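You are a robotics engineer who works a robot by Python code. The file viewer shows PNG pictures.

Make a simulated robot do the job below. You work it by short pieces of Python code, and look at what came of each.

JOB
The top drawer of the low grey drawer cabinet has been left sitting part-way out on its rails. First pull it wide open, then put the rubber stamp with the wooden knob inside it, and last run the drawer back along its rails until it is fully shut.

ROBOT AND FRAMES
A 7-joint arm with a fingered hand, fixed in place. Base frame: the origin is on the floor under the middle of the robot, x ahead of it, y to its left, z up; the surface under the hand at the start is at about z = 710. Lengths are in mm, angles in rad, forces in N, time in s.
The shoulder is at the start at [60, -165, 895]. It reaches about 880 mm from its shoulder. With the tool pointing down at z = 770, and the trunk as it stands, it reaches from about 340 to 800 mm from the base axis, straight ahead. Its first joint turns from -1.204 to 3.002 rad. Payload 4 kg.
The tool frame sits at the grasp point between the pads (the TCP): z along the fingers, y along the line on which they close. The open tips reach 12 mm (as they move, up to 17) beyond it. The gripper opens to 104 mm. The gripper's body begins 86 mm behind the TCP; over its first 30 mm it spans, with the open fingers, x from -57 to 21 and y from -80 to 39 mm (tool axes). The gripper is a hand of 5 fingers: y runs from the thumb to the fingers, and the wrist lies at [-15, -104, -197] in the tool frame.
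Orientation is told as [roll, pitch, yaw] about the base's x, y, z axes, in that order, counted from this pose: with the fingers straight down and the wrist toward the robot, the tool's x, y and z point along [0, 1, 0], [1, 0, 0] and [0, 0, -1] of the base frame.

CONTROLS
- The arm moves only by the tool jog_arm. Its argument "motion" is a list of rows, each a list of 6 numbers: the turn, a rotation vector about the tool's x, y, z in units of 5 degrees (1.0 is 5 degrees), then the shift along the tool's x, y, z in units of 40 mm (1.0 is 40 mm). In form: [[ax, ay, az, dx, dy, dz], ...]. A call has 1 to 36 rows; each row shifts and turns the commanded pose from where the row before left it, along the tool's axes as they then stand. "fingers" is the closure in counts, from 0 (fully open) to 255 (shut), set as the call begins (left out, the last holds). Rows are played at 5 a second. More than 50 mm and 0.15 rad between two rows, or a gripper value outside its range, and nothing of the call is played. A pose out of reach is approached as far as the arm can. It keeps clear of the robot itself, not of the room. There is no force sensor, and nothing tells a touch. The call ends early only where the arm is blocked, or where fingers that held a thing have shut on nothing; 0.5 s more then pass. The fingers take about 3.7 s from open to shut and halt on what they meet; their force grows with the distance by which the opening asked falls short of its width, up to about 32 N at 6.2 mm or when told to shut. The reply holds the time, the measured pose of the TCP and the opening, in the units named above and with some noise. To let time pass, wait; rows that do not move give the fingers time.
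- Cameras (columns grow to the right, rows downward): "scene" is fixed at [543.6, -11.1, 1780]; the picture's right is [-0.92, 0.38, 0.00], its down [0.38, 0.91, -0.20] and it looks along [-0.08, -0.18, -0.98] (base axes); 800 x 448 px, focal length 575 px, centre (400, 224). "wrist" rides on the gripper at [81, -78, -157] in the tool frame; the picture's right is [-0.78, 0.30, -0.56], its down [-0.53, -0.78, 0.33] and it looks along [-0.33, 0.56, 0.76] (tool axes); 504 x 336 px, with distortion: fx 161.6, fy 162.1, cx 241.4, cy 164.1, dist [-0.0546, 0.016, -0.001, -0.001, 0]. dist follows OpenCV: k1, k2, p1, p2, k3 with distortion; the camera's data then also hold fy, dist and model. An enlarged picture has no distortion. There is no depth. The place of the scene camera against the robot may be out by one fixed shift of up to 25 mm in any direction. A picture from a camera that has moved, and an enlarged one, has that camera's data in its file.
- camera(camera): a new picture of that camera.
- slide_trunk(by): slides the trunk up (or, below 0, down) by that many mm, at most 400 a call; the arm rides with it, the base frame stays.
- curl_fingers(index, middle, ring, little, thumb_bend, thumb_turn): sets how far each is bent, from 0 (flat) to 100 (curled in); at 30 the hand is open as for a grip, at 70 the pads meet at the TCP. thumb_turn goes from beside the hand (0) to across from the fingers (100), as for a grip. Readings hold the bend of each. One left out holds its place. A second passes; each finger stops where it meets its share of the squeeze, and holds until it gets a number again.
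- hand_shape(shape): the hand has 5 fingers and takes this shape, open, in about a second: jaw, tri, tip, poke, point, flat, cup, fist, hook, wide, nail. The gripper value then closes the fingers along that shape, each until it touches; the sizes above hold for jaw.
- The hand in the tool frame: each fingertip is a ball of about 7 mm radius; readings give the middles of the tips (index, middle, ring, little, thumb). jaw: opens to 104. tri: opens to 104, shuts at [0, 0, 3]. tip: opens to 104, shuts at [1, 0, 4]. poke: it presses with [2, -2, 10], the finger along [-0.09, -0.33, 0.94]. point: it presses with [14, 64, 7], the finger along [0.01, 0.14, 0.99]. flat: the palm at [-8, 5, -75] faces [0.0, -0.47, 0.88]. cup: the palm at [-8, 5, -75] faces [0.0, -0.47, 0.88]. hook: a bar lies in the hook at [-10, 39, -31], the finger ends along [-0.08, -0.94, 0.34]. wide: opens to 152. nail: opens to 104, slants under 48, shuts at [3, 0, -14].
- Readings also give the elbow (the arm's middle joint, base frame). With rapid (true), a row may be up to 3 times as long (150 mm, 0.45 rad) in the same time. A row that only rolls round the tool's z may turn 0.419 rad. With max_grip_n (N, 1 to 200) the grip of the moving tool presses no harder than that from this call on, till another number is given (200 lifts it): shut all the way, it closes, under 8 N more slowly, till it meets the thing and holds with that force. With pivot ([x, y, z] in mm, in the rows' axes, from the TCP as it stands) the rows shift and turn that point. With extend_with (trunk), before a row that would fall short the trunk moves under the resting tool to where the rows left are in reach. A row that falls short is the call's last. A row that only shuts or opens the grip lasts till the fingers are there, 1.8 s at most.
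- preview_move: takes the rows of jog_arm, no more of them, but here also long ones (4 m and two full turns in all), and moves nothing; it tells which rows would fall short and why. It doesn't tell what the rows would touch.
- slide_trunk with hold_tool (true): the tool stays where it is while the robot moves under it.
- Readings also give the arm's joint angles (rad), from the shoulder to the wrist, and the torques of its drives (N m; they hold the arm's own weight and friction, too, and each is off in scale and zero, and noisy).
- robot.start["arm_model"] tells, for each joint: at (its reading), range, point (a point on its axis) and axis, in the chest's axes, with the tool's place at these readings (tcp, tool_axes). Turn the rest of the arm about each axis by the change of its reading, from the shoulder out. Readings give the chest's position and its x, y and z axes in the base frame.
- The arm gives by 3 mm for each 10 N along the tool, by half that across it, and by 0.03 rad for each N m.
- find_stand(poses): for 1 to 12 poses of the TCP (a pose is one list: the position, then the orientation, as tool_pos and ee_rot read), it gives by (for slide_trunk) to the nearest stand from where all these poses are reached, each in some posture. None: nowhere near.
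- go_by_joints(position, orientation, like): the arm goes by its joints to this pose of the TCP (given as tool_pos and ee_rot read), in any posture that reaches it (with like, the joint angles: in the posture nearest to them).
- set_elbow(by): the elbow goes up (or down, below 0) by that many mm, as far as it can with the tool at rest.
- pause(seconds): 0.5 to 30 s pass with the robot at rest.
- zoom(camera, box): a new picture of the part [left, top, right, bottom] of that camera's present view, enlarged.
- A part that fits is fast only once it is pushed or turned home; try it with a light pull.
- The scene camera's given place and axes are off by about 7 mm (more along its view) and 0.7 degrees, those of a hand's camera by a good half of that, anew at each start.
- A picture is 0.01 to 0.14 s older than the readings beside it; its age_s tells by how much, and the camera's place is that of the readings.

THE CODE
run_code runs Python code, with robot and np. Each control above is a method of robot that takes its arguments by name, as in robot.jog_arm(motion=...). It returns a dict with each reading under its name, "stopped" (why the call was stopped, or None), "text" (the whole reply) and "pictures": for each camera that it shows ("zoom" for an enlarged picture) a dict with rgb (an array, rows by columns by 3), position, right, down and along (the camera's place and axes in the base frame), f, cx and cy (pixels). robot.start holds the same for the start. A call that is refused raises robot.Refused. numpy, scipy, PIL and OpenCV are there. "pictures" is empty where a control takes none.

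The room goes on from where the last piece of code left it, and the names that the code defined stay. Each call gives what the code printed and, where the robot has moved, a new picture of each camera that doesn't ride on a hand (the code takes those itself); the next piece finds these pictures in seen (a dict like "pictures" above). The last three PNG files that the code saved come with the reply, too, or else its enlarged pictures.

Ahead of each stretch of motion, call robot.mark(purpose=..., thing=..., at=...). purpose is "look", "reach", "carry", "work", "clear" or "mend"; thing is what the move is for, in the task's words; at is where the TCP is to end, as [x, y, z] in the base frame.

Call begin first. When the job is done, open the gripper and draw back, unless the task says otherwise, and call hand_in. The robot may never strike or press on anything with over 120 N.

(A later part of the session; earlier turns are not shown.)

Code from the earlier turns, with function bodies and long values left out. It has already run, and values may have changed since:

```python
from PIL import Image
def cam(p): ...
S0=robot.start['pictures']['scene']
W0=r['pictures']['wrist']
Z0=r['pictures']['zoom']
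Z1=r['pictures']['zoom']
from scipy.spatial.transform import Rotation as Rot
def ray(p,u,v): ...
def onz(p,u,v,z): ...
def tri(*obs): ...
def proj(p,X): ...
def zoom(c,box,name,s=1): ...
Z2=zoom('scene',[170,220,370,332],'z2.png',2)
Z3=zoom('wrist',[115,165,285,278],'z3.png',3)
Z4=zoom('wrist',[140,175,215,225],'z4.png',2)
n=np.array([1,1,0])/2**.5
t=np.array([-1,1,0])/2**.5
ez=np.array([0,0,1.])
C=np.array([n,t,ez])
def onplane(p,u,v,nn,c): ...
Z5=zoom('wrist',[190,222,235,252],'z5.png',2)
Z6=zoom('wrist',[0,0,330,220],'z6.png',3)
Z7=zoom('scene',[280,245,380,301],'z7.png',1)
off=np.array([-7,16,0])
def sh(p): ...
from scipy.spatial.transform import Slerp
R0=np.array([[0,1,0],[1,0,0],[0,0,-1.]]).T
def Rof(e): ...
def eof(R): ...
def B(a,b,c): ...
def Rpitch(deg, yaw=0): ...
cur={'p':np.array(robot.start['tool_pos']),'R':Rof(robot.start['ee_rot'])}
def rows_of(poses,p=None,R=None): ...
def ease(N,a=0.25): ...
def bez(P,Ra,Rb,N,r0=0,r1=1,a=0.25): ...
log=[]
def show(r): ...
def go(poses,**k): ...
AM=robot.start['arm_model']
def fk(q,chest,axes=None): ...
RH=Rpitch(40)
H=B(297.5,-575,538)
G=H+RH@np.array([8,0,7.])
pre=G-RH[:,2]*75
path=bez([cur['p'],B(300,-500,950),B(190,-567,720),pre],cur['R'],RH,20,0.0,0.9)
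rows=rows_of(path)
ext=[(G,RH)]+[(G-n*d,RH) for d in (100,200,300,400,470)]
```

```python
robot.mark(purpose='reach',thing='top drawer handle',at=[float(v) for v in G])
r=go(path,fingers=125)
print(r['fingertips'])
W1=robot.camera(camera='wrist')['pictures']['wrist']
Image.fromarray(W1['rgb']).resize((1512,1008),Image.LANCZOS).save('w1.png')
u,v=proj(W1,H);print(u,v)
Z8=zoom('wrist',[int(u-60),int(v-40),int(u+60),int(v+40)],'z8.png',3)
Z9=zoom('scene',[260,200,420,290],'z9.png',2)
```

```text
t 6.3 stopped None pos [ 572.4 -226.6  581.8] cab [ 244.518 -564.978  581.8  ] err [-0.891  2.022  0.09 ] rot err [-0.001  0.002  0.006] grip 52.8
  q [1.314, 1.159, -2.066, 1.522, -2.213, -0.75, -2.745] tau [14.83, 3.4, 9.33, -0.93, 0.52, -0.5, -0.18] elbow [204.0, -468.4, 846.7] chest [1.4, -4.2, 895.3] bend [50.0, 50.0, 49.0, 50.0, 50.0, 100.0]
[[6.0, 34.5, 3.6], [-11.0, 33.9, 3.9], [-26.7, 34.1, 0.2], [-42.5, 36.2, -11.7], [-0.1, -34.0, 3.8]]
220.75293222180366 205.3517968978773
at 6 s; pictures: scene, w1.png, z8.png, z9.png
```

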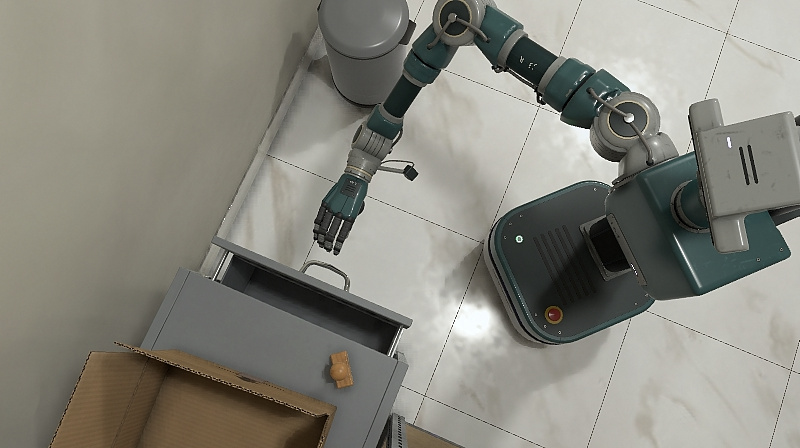

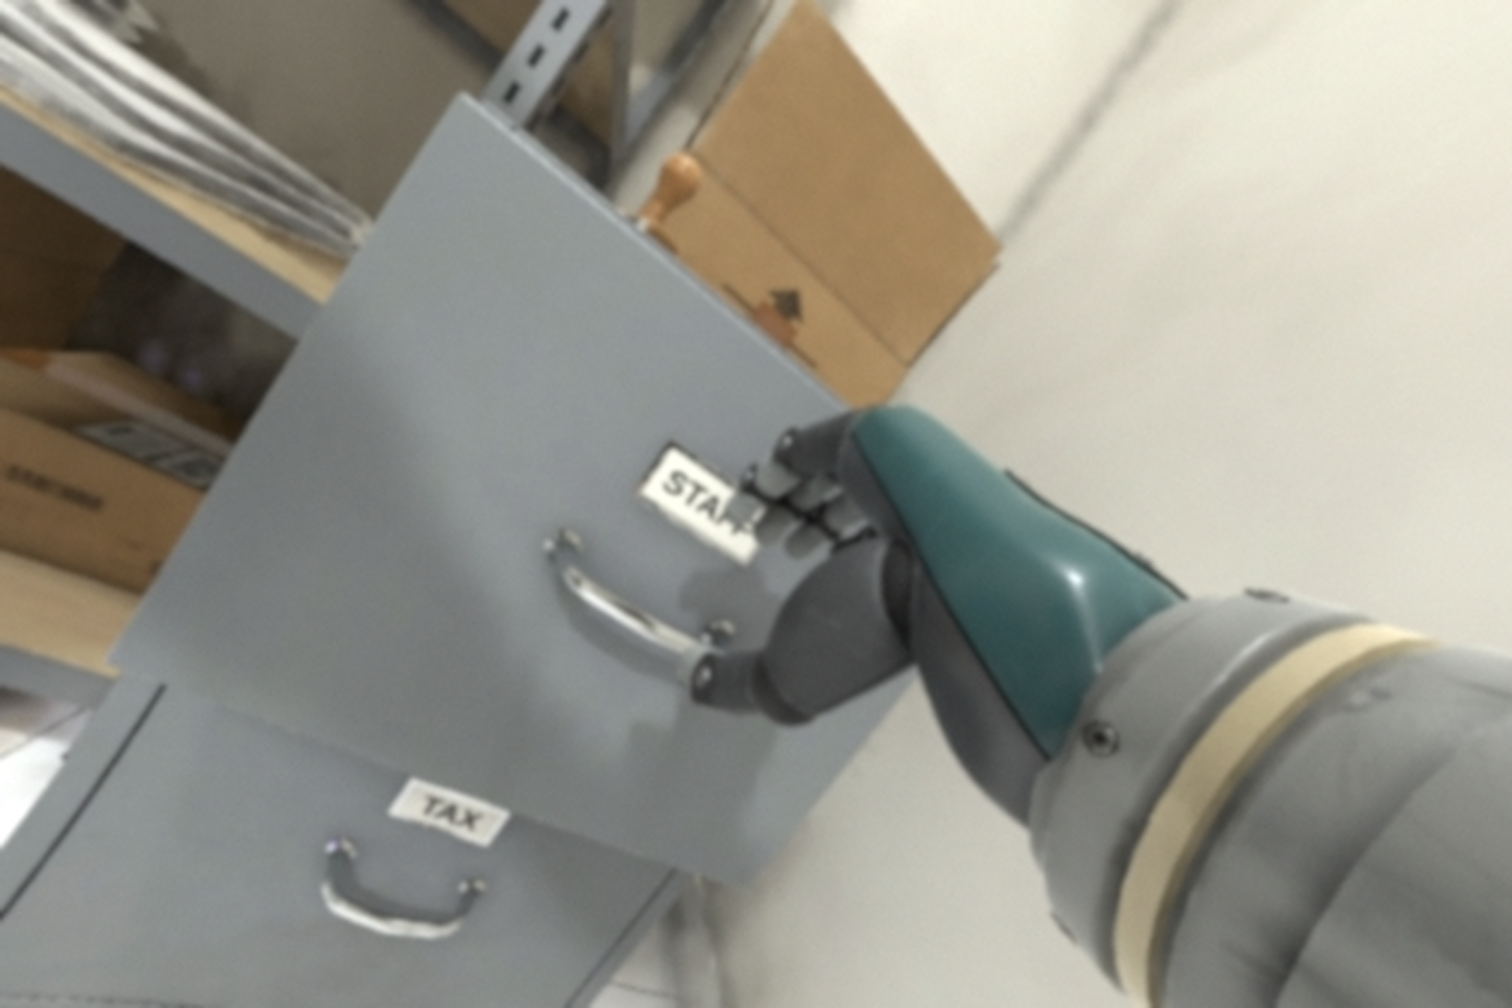

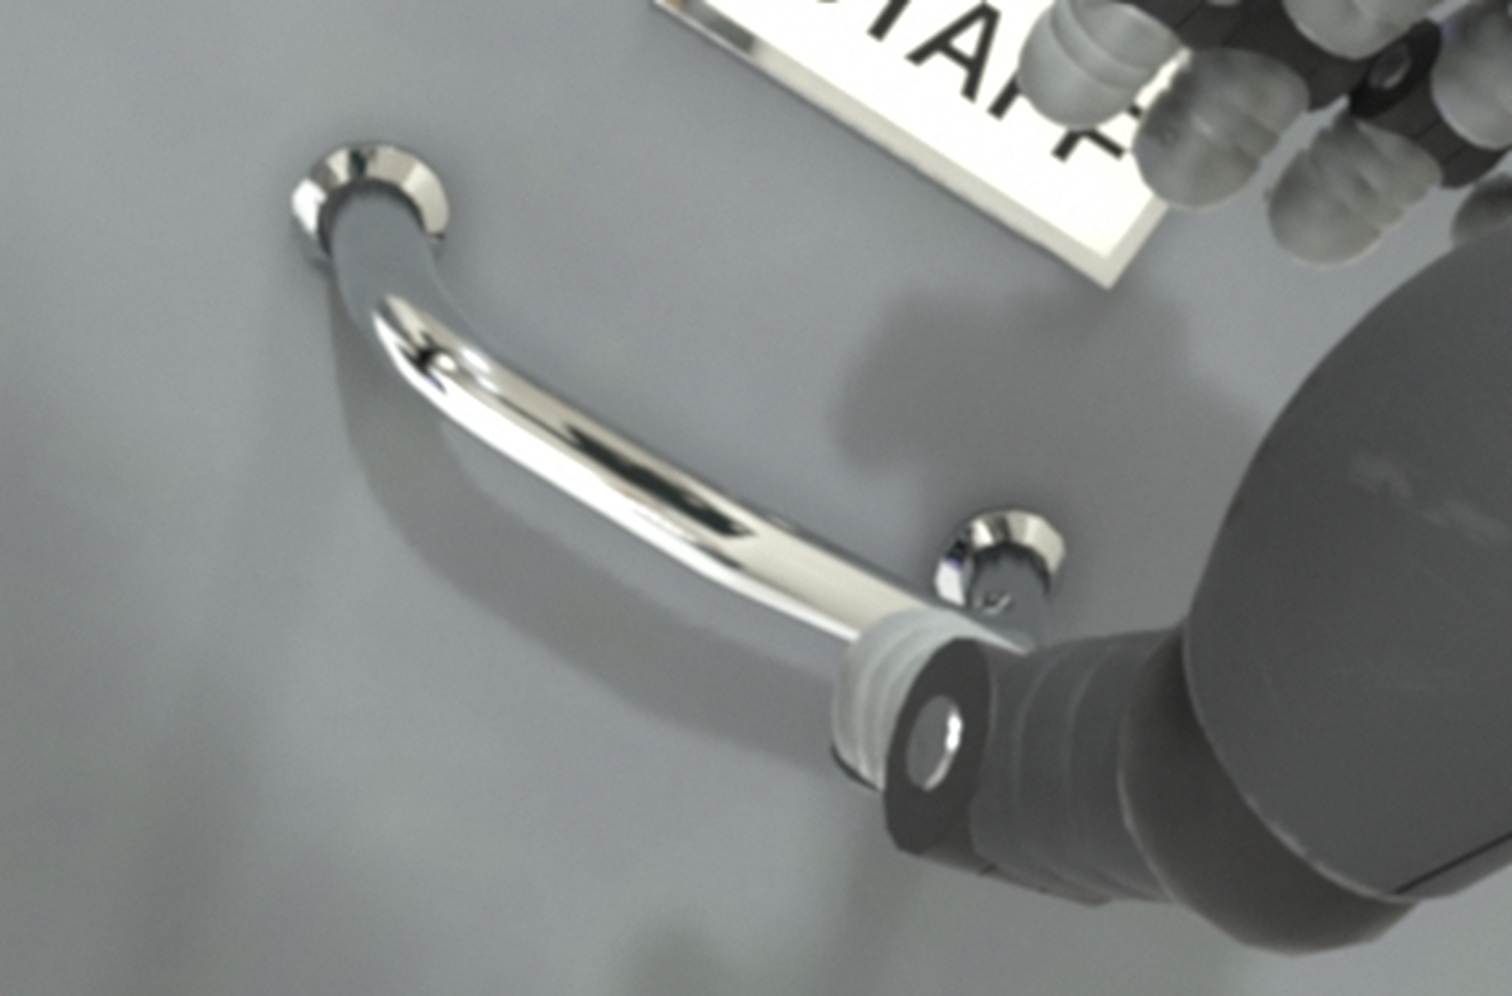

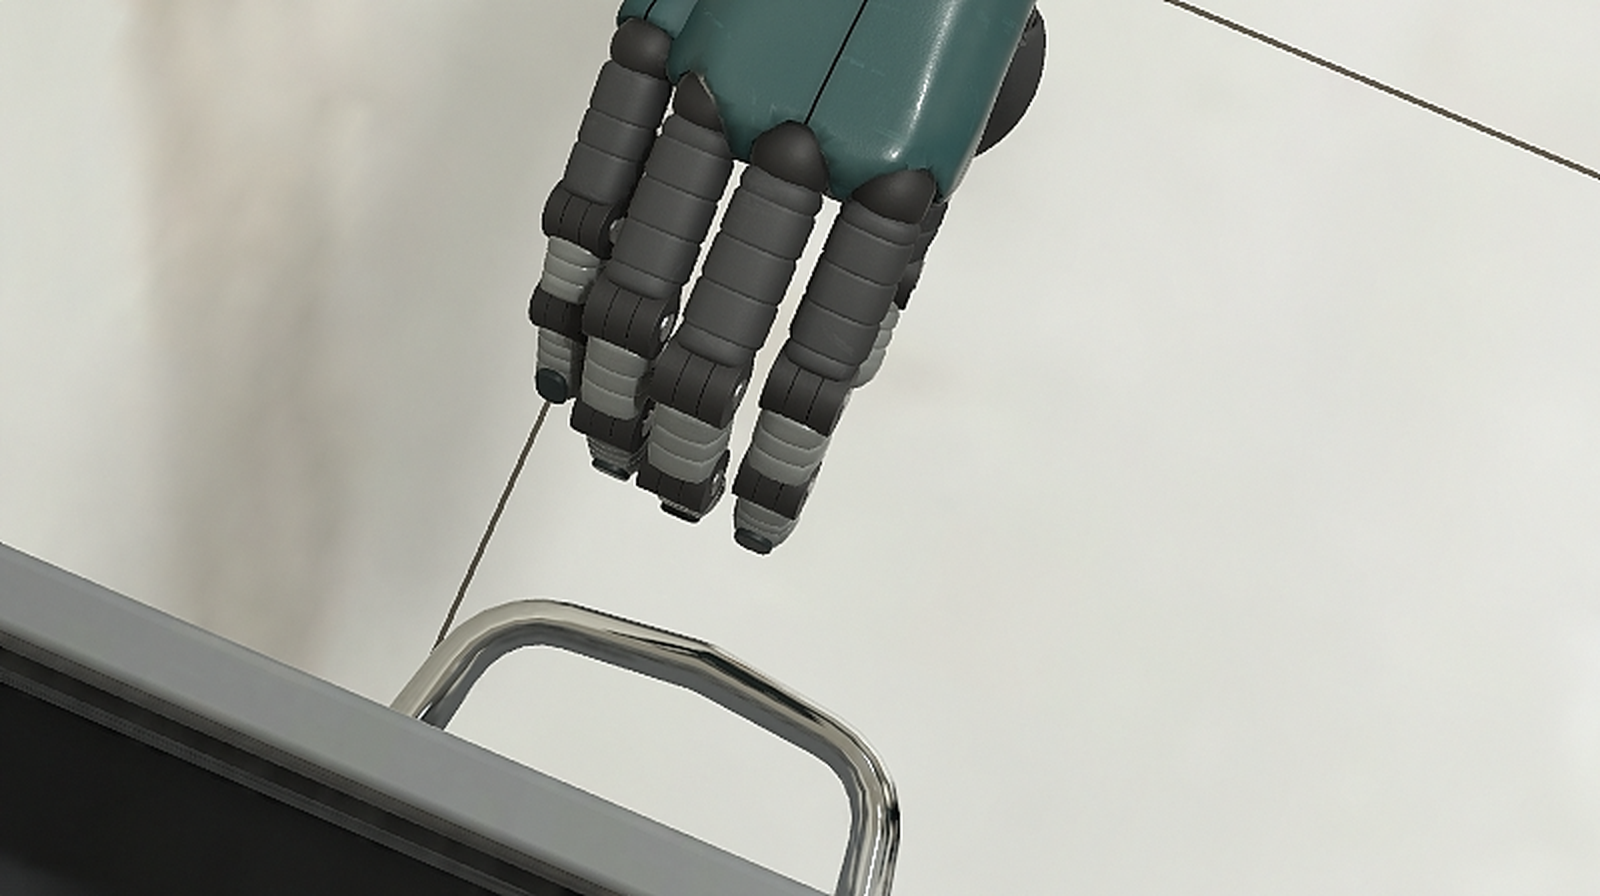

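```python
def tips(r):
    return np.array(r['fingertips'])@Rof(r['ee_rot']).T+np.array(r['tool_pos'])
T=tips(r)
for X in T: print(C@X, proj(Z8,X)*3, proj(sh(Z9),X)*2)
X,e=tri((Z8,735/3,540/3),(Z5,475/2,462/2));print('mid',C@X,e)
X,e=tri((Z8,735/3,540/3),(sh(Z7),402,176));print('mid',C@X,e)
print('feet',C@onplane(Z8,371/3,205/3,n,338.5),C@onplane(Z8,1000/3,563/3,n,338.5))
Za=zoom('wrist',[140,20,260,100],'za.png',3)
Zb=zoom('scene',[300,300,430,400],'zb.png',2)
print('front corners',C@onplane(W1,462/3,93/3,n,338.5),C@onplane(W1,107/3,662/3,n,338.5),C@onplane(W1,747/3,888/3,n,338.5))
```

```text
[ 269.453 -558.835  605.877] [1045.186   45.214] [789.725 528.388]
[ 269.404 -575.835  605.214] [1162.294  132.687] [715.051 497.747]
[ 266.803 -591.554  607.74 ] [1290.22   194.936] [649.264 455.857]
[ 259.153 -607.409  617.   ] [1472.509  224.225] [588.18  385.886]
[ 225.527 -565.181  553.343] [869.9   699.992] [868.873 368.123]
mid [ 295.178 -575.035  531.626] [1.1, 1.1]
mid [ 297.68  -575.484  530.265] [0.5, 0.5]
feet [ 338.5   -519.82   530.235] [ 338.5   -628.982  530.009]
front corners [ 338.5   -368.985  683.317] [ 338.5   -370.064  363.152] [ 338.5   -782.885  362.972]
at 6 s; pictures: za.png, zb.png
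```

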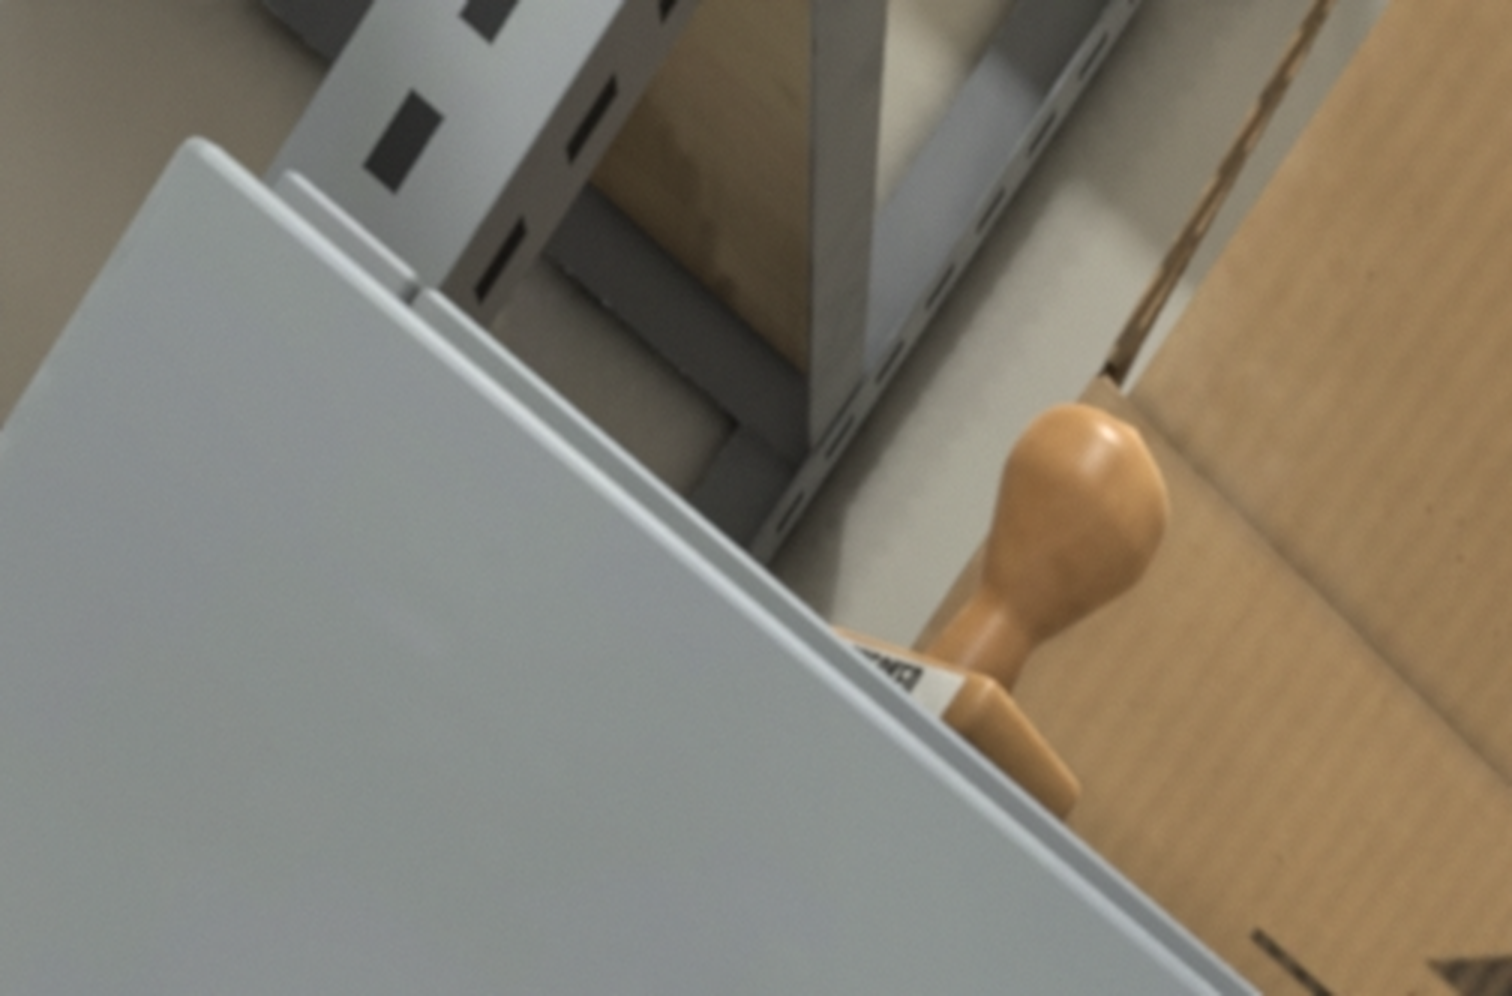

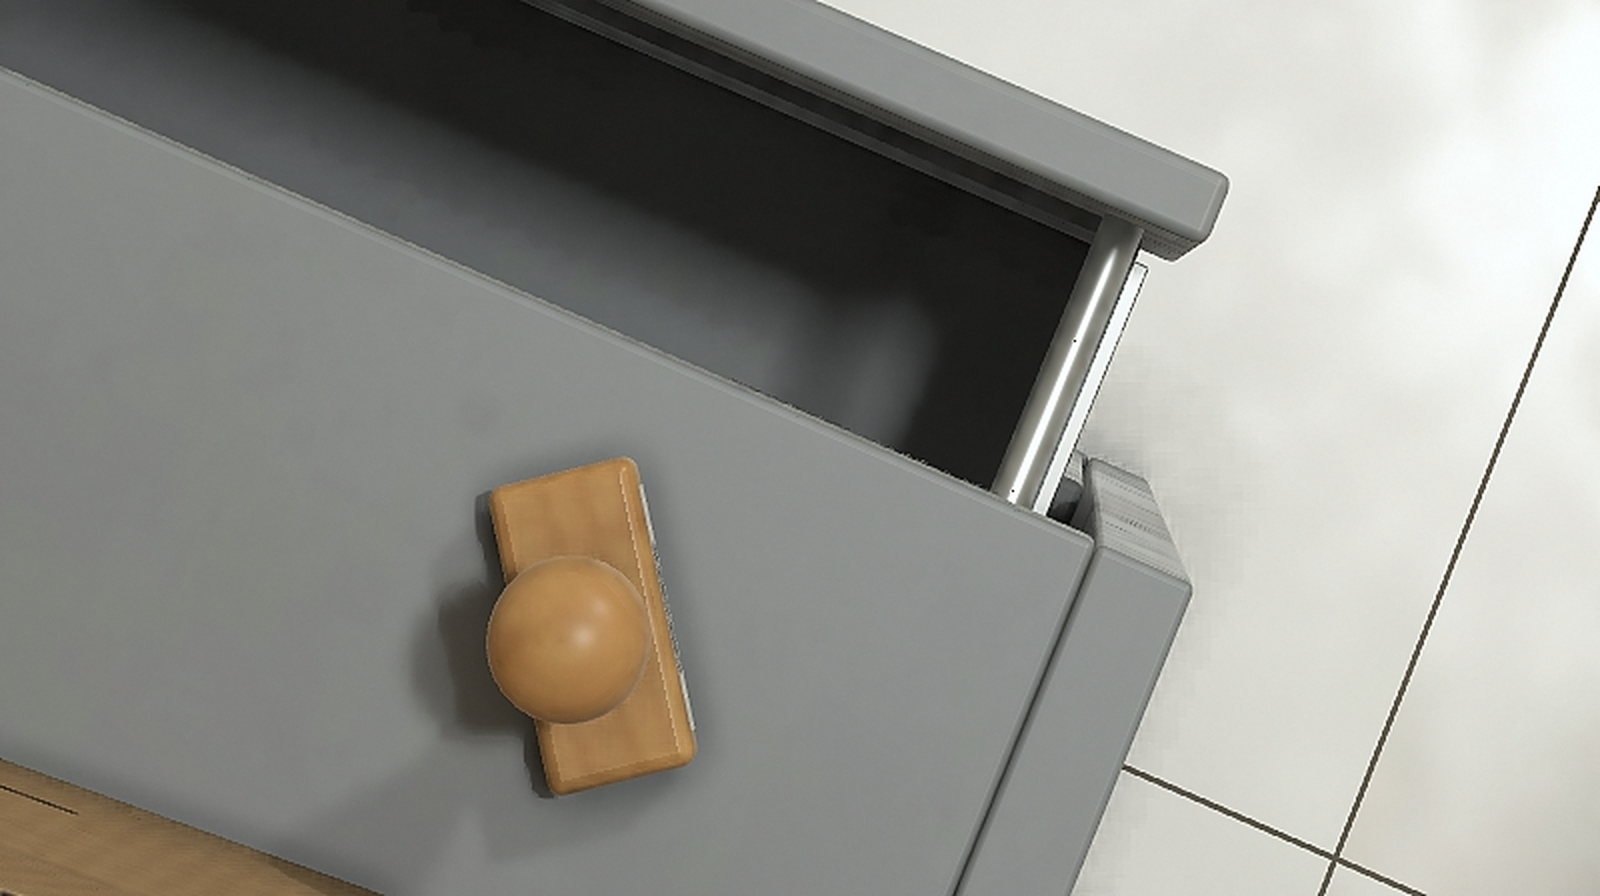

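```python
X,e=tri((Za,1085/3,487/3),(Z4,278.5,136.5));print('knob',X,C@X,e)
X,e=tri((Za,288/3,168/3),(Z3,148/3,655/3));print('cab corner',X,C@X,e)
X,e=tri((Za,193/3,133/3),(Z3,336/3,919/3));print('front corner',X,C@X,e)
X,e=tri((Za,992/3,676/3),(Z4,575/2,475/2));print('stamp corner',X,C@X,e)
H=B(297,-573,530.5)
G=H+RH@np.array([8,0,7.])
robot.mark(purpose='reach',thing='top drawer handle',at=[float(v) for v in G])
r=go(bez([cur['p'],G-RH[:,2]*35,G],RH,RH,7),fingers=160)
u,v=220,190
Zc=zoom('wrist',[190,150,310,230],'zc.png',2)
```

```text
knob [651.289  15.036 770.567] [ 471.163 -449.899  770.567] [0.4, 0.4]
cab corner [538.218  53.697 706.795] [ 418.547 -342.608  706.795] [1.2, 1.2]
front corner [498.881 -20.689 683.397] [ 338.133 -367.391  683.397] [0.8, 0.8]
stamp corner [633.146 -13.31  723.981] [ 438.29  -457.113  723.981] [0.1, 0.1]
t 8.1 stopped None pos [ 611.2 -185.2  525.8] cab [ 301.227 -563.14   525.8  ] err [-1.135  1.86  -0.2  ] rot err [-0.001  0.002  0.006] grip 39.8
  q [1.173, 0.934, -2.005, 1.299, -2.128, -0.792, -2.801] tau [16.59, 3.76, 8.67, -1.27, 0.54, -0.51, -0.19] elbow [257.8, -426.3, 800.5] chest [1.9, -3.9, 895.3] bend [55.0, 55.0, 55.0, 55.0, 54.0, 100.0]
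at 8 s; pictures: scene, zc.png
```

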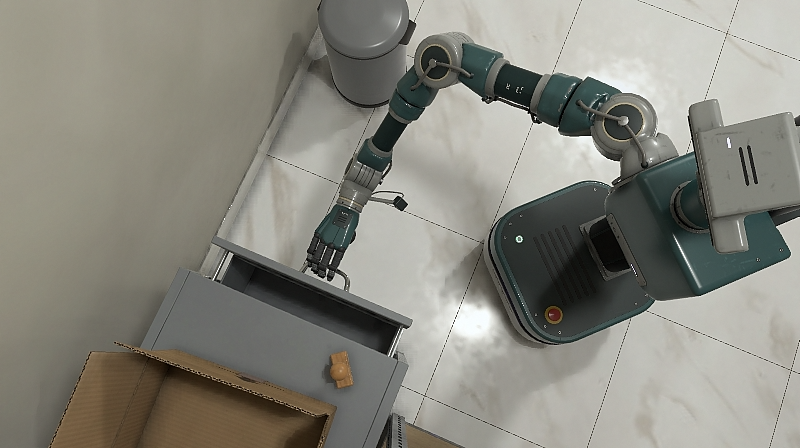

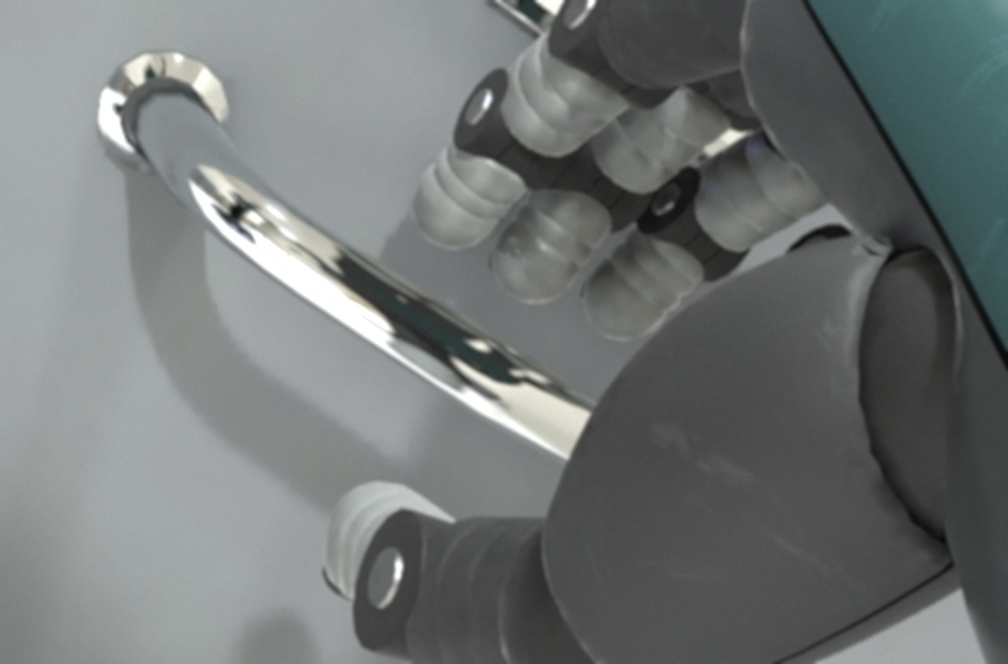

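```python
r=go([(cur['p'],cur['R'])],fingers=255,max_grip_n=26)
print(r['fingertips'])
Zc=zoom('wrist',[190,150,310,230],'zc.png',2)
Zd=zoom('scene',[280,235,380,300],'zd.png',1)
```

```text
t 10.6 stopped None pos [ 613.2 -184.9  525.5] cab [ 302.854 -564.342  525.5  ] err [ 0.492  0.658 -0.5  ] rot err [-0.009 -0.007 -0.   ] grip 1.9
  q [1.168, 0.935, -1.998, 1.302, -2.121, -0.787, -2.82] tau [16.97, 4.56, 9.58, -1.72, 1.22, -0.61, 0.17] elbow [253.7, -427.6, 802.4] chest [1.9, -3.7, 895.3] bend [70.0, 71.0, 67.0, 71.0, 68.0, 100.0]
[[5.3, 7.6, 4.5], [-9.0, 4.9, 4.5], [-26.8, 12.4, -1.1], [-42.5, 3.6, -12.6], [0.0, -8.5, 1.6]]
at 11 s; pictures: scene, zc.png, zd.png
```

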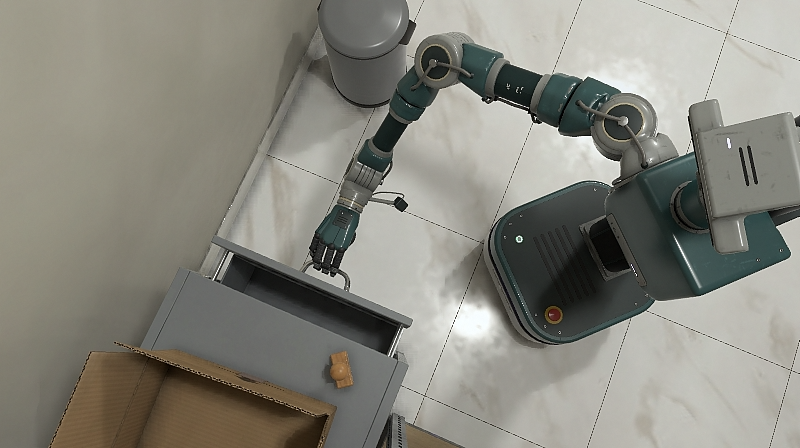

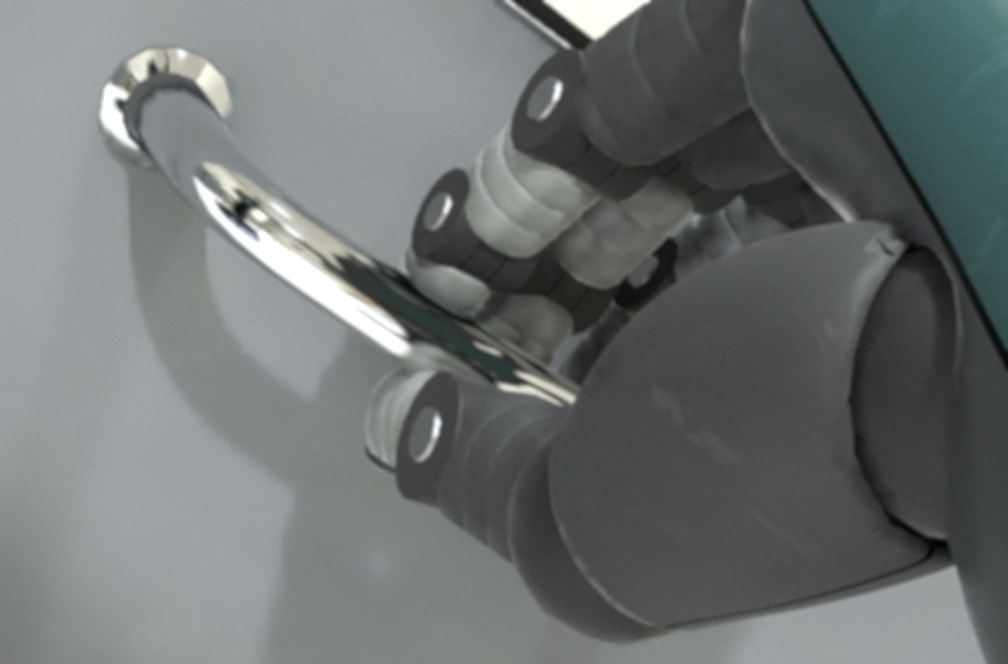

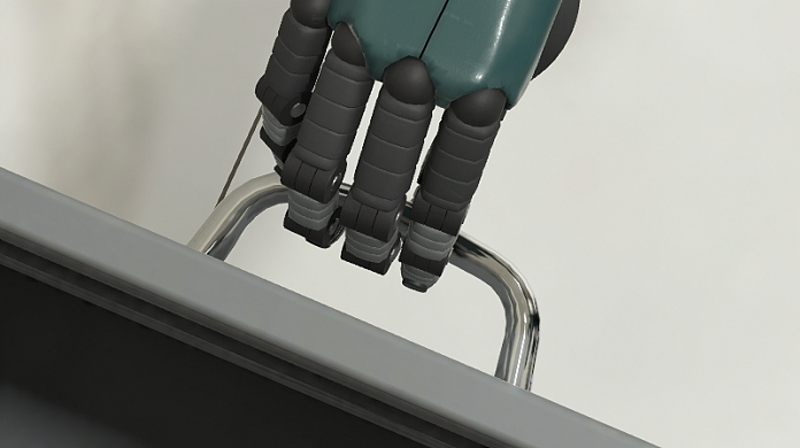

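```python
robot.mark(purpose='work',thing='pull the top drawer wide open',at=[float(v) for v in G-n*300])
r=go(bez([cur['p'],G-n*170],RH,RH,12))
print(r['fingertips'])
Zc=zoom('wrist',[190,150,310,230],'zc.png',1)
Zd=zoom('scene',[150,150,490,400],'zd.png',2)
```

```text
t 13.4 stopped None pos [ 493.4 -304.7  525.8] cab [ 133.431 -564.342  525.8  ] err [ 1.069  0.658 -0.2  ] rot err [-0.011 -0.01   0.001] grip 0.9
  q [1.133, 1.267, -2.098, 1.424, -2.292, -1.018, -2.775] tau [11.6, 7.86, 7.54, -2.26, 1.39, -0.76, 0.19] elbow [160.8, -483.8, 833.2] chest [1.6, -3.5, 895.6] bend [70.0, 70.0, 67.0, 71.0, 68.0, 100.0]
[[2.8, 7.3, 4.1], [-11.2, 5.4, 3.9], [-26.8, 12.4, -1.1], [-42.5, 3.6, -12.6], [0.0, -9.1, 1.4]]
at 13 s; pictures: scene, zc.png, zd.png
```

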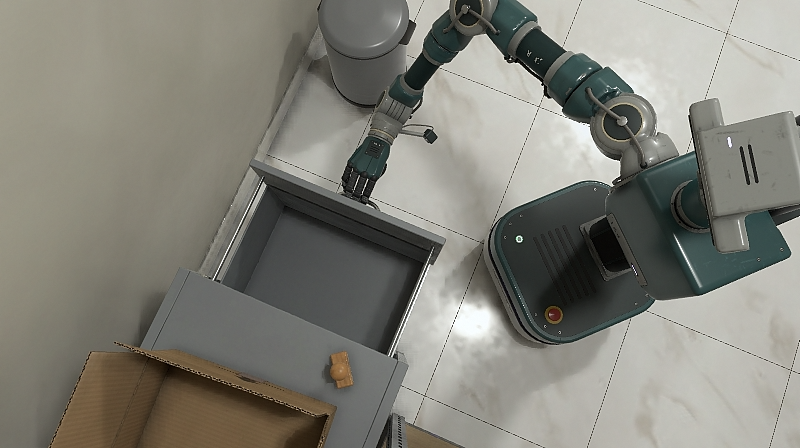

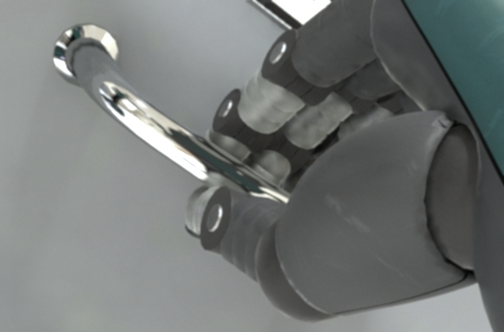

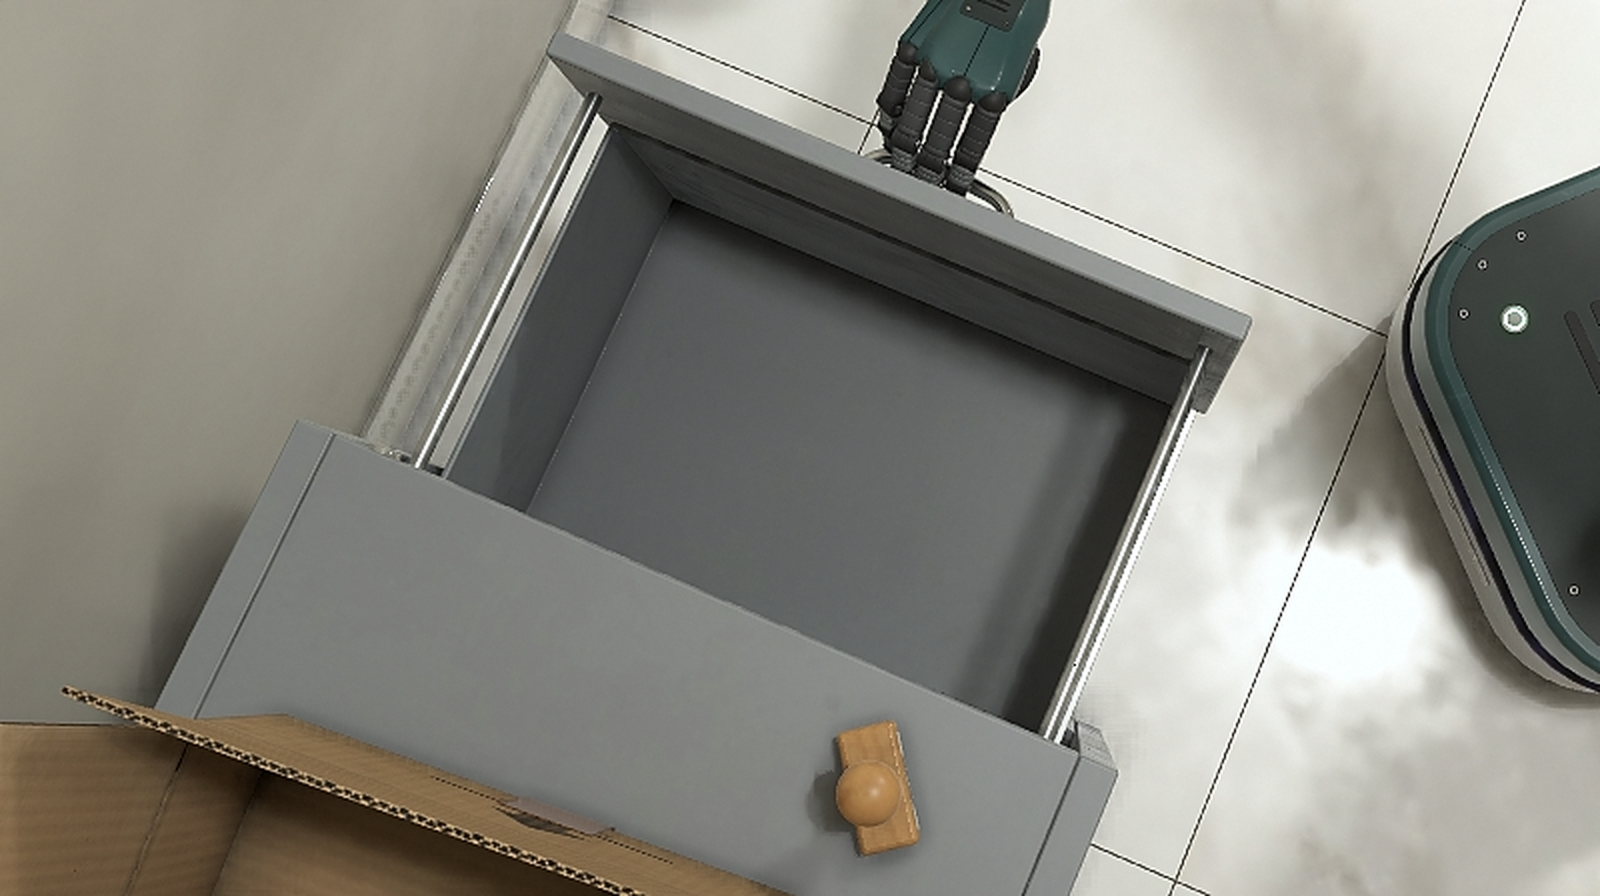

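```python
dirn=-n-0.006*t
robot.mark(purpose='work',thing='pull the top drawer wide open',at=[float(v) for v in cur['p']+dirn*160])
for i in range(12):
    p0=cur['p'].copy()
    r=robot.jog_arm(motion=rows_of([(p0+dirn*19,RH)]));cur['p']=p0+dirn*19;log.append(r)
    e=C@(np.array(r['tool_pos'])-cur['p'])
    print(r['time_s'],r['stopped'],'out',round(80+302.8-(C@r['tool_pos'])[0],1),'err',e,r['grip_width'],r['joint torques'],r['fingertips'][0],r['fingertips'][4])
    if r['stopped'] or e[0]>3.3 or r['grip_width']>3.5: break
show(r)
Zc=zoom('wrist',[190,150,310,230],'zc.png',1)
```

```text
14.1 None out 271.2 err [-1.781  2.398  0.1  ] 1.0 [12.77, 6.51, 8.51, -1.35, 1.37, -0.65, 0.17] [3.9, 6.0, 4.8] [0.0, -9.1, 1.4]
14.8 None out 288.4 err [ 0.036  1.735 -1.   ] 1.0 [11.86, 7.5, 8.84, -2.73, 1.88, -0.72, 0.11] [3.5, 6.9, 3.5] [0.0, -9.1, 1.4]
15.4 None out 307.6 err [-0.197  1.424 -0.3  ] 1.0 [11.45, 7.62, 8.67, -2.27, 1.86, -0.75, 0.17] [3.5, 6.9, 3.5] [0.0, -9.1, 1.4]
16.1 None out 327.6 err [-1.208  2.316 -0.1  ] 1.2 [10.88, 7.53, 8.3, -2.57, 1.87, -0.71, 0.2] [3.7, 5.8, 4.1] [-0.8, -9.9, 2.4]
16.8 None out 345.7 err [-0.239  1.652 -0.4  ] 1.2 [10.6, 7.94, 7.96, -2.77, 1.8, -0.76, 0.21] [3.7, 5.8, 4.1] [-0.8, -9.9, 2.4]
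17.5 None out 365.4 err [-0.967  1.978  0.1  ] 1.2 [10.48, 8.63, 8.19, -2.82, 2.02, -0.47, 0.18] [3.7, 5.8, 4.1] [-0.8, -9.9, 2.4]
18.2 None out 384.6 err [-1.201  1.951 -0.5  ] 1.2 [9.62, 9.22, 7.95, -3.16, 2.42, -0.4, 0.13] [3.7, 5.8, 4.1] [-0.1, -9.4, 2.4]
18.9 None out 402.9 err [-0.444  0.934 -0.6  ] 1.2 [9.9, 9.89, 7.88, -3.84, 2.65, -0.46, 0.15] [3.7, 5.8, 4.1] [-0.1, -9.4, 2.4]
19.5 None out 421.5 err [-0.112  3.028 -0.5  ] 1.2 [8.89, 10.75, 7.75, -4.14, 2.72, -0.43, 0.09] [3.7, 5.8, 4.1] [-0.1, -9.4, 2.4]
20.1 None out 441.4 err [-0.981  1.657  0.2  ] 1.2 [8.99, 10.66, 7.08, -3.58, 2.15, -0.8, 0.15] [3.7, 5.8, 4.1] [-0.7, -9.4, 1.9]
20.7 None out 461.4 err [-1.993  2.831 -1.   ] 0.3 [9.01, 11.26, 7.04, -4.1, 2.59, -0.66, 0.06] [3.7, 5.8, 4.1] [-0.7, -9.4, 1.9]
21.4 None out 479.6 err [-1.165  2.733 -0.8  ] 0.7 [8.93, 12.19, 6.97, -4.56, 2.76, -0.71, 0.02] [3.7, 5.8, 4.1] [-0.7, -9.4, 1.9]
t 21.4 stopped None pos [ 330.1 -467.   525.2] cab [ -96.803 -563.635  525.2  ] err [-1.165  2.733 -0.8  ] rot err [-0.002 -0.007  0.001] grip 0.7
  q [0.897, 1.47, -2.173, 1.14, -2.367, -1.553, -2.688] tau [8.93, 12.19, 6.97, -4.56, 2.76, -0.71, 0.02] elbow [95.0, -500.4, 852.4] chest [2.0, -4.0, 895.0] bend [70.0, 70.0, 68.0, 72.0, 68.0, 100.0]
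at 21 s; pictures: scene, zc.png
```

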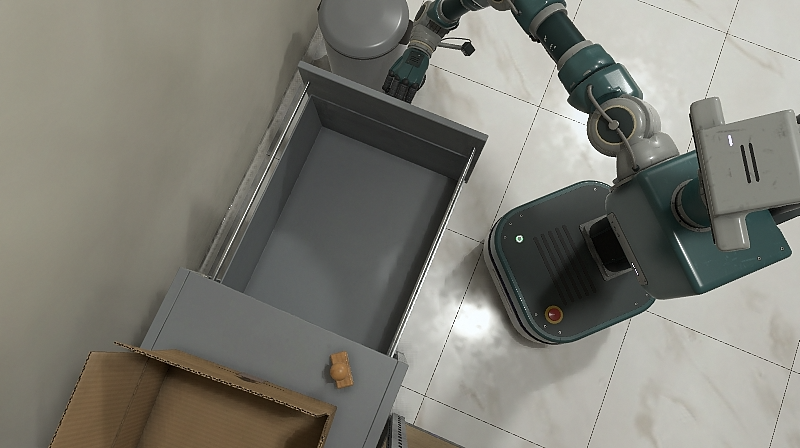

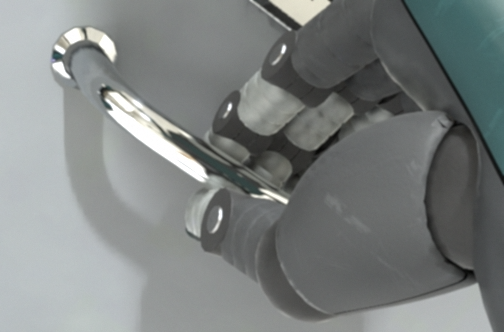

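```python
print(robot.preview_move(motion=rows_of([(cur['p']+dirn*19*k,RH) for k in range(1,6)]))['text'])
robot.mark(purpose='work',thing='pull the top drawer wide open',at=[float(v) for v in cur['p']+dirn*57])
for i in range(3):
    p0=cur['p'].copy()
    r=robot.jog_arm(motion=rows_of([(p0+dirn*19,RH)]));cur['p']=p0+dirn*19;log.append(r)
    e=C@(np.array(r['tool_pos'])-cur['p'])
    print(r['time_s'],r['stopped'],'out',round(80+302.8-(C@r['tool_pos'])[0],1),'err',e,r['grip_width'],r['joint torques'],r['fingertips'][0],r['fingertips'][4])
    if r['stopped'] or e[0]>1.8 or r['grip_width']>3.5: break
show(r)
Zc=zoom('wrist',[190,150,310,230],'zc.png',1)
Ze=zoom('scene',[170,20,530,400],'ze.png',2)
```

```text
every row is in reach
fingertips at the last pose, as now bent (base frame): [[267.0, -528.0, 529.0], [278.0, -540.0, 529.0], [290.0, -551.0, 536.0], [289.0, -573.0, 536.0], [263.0, -540.0, 519.0]]
22.0 None out 499.3 err [-1.823  3.837 -0.5  ] 0.8 [7.84, 13.08, 6.29, -4.78, 2.9, -0.75, -0.02] [3.7, 5.8, 4.1] [-0.7, -9.4, 1.9]
22.7 None out 516.5 err [-0.076  2.395  1.   ] 0.2 [7.58, 13.6, 5.94, -5.65, 3.34, -0.77, -0.05] [3.7, 5.8, 4.1] [-0.2, -9.9, 1.9]
23.4 None out 534.7 err [ 0.751  3.853 -1.   ] 0.3 [7.36, 16.66, 4.61, -5.78, 3.07, -0.53, -0.07] [3.8, 6.8, 4.1] [-0.2, -9.9, 1.9]
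t 23.4 stopped None pos [ 290.6 -505.4  525. ] cab [-151.887 -562.857  525.   ] err [ 0.751  3.853 -1.   ] rot err [-0.002 -0.006  0.001] grip 0.3
  q [0.714, 1.445, -2.122, 0.974, -2.304, -1.733, -2.669] tau [7.36, 16.66, 4.61, -5.78, 3.07, -0.53, -0.07] elbow [92.0, -501.9, 842.1] chest [1.4, -3.8, 893.1] bend [70.0, 70.0, 67.0, 72.0, 68.0, 100.0]
at 23 s; pictures: scene, zc.png, ze.png
```

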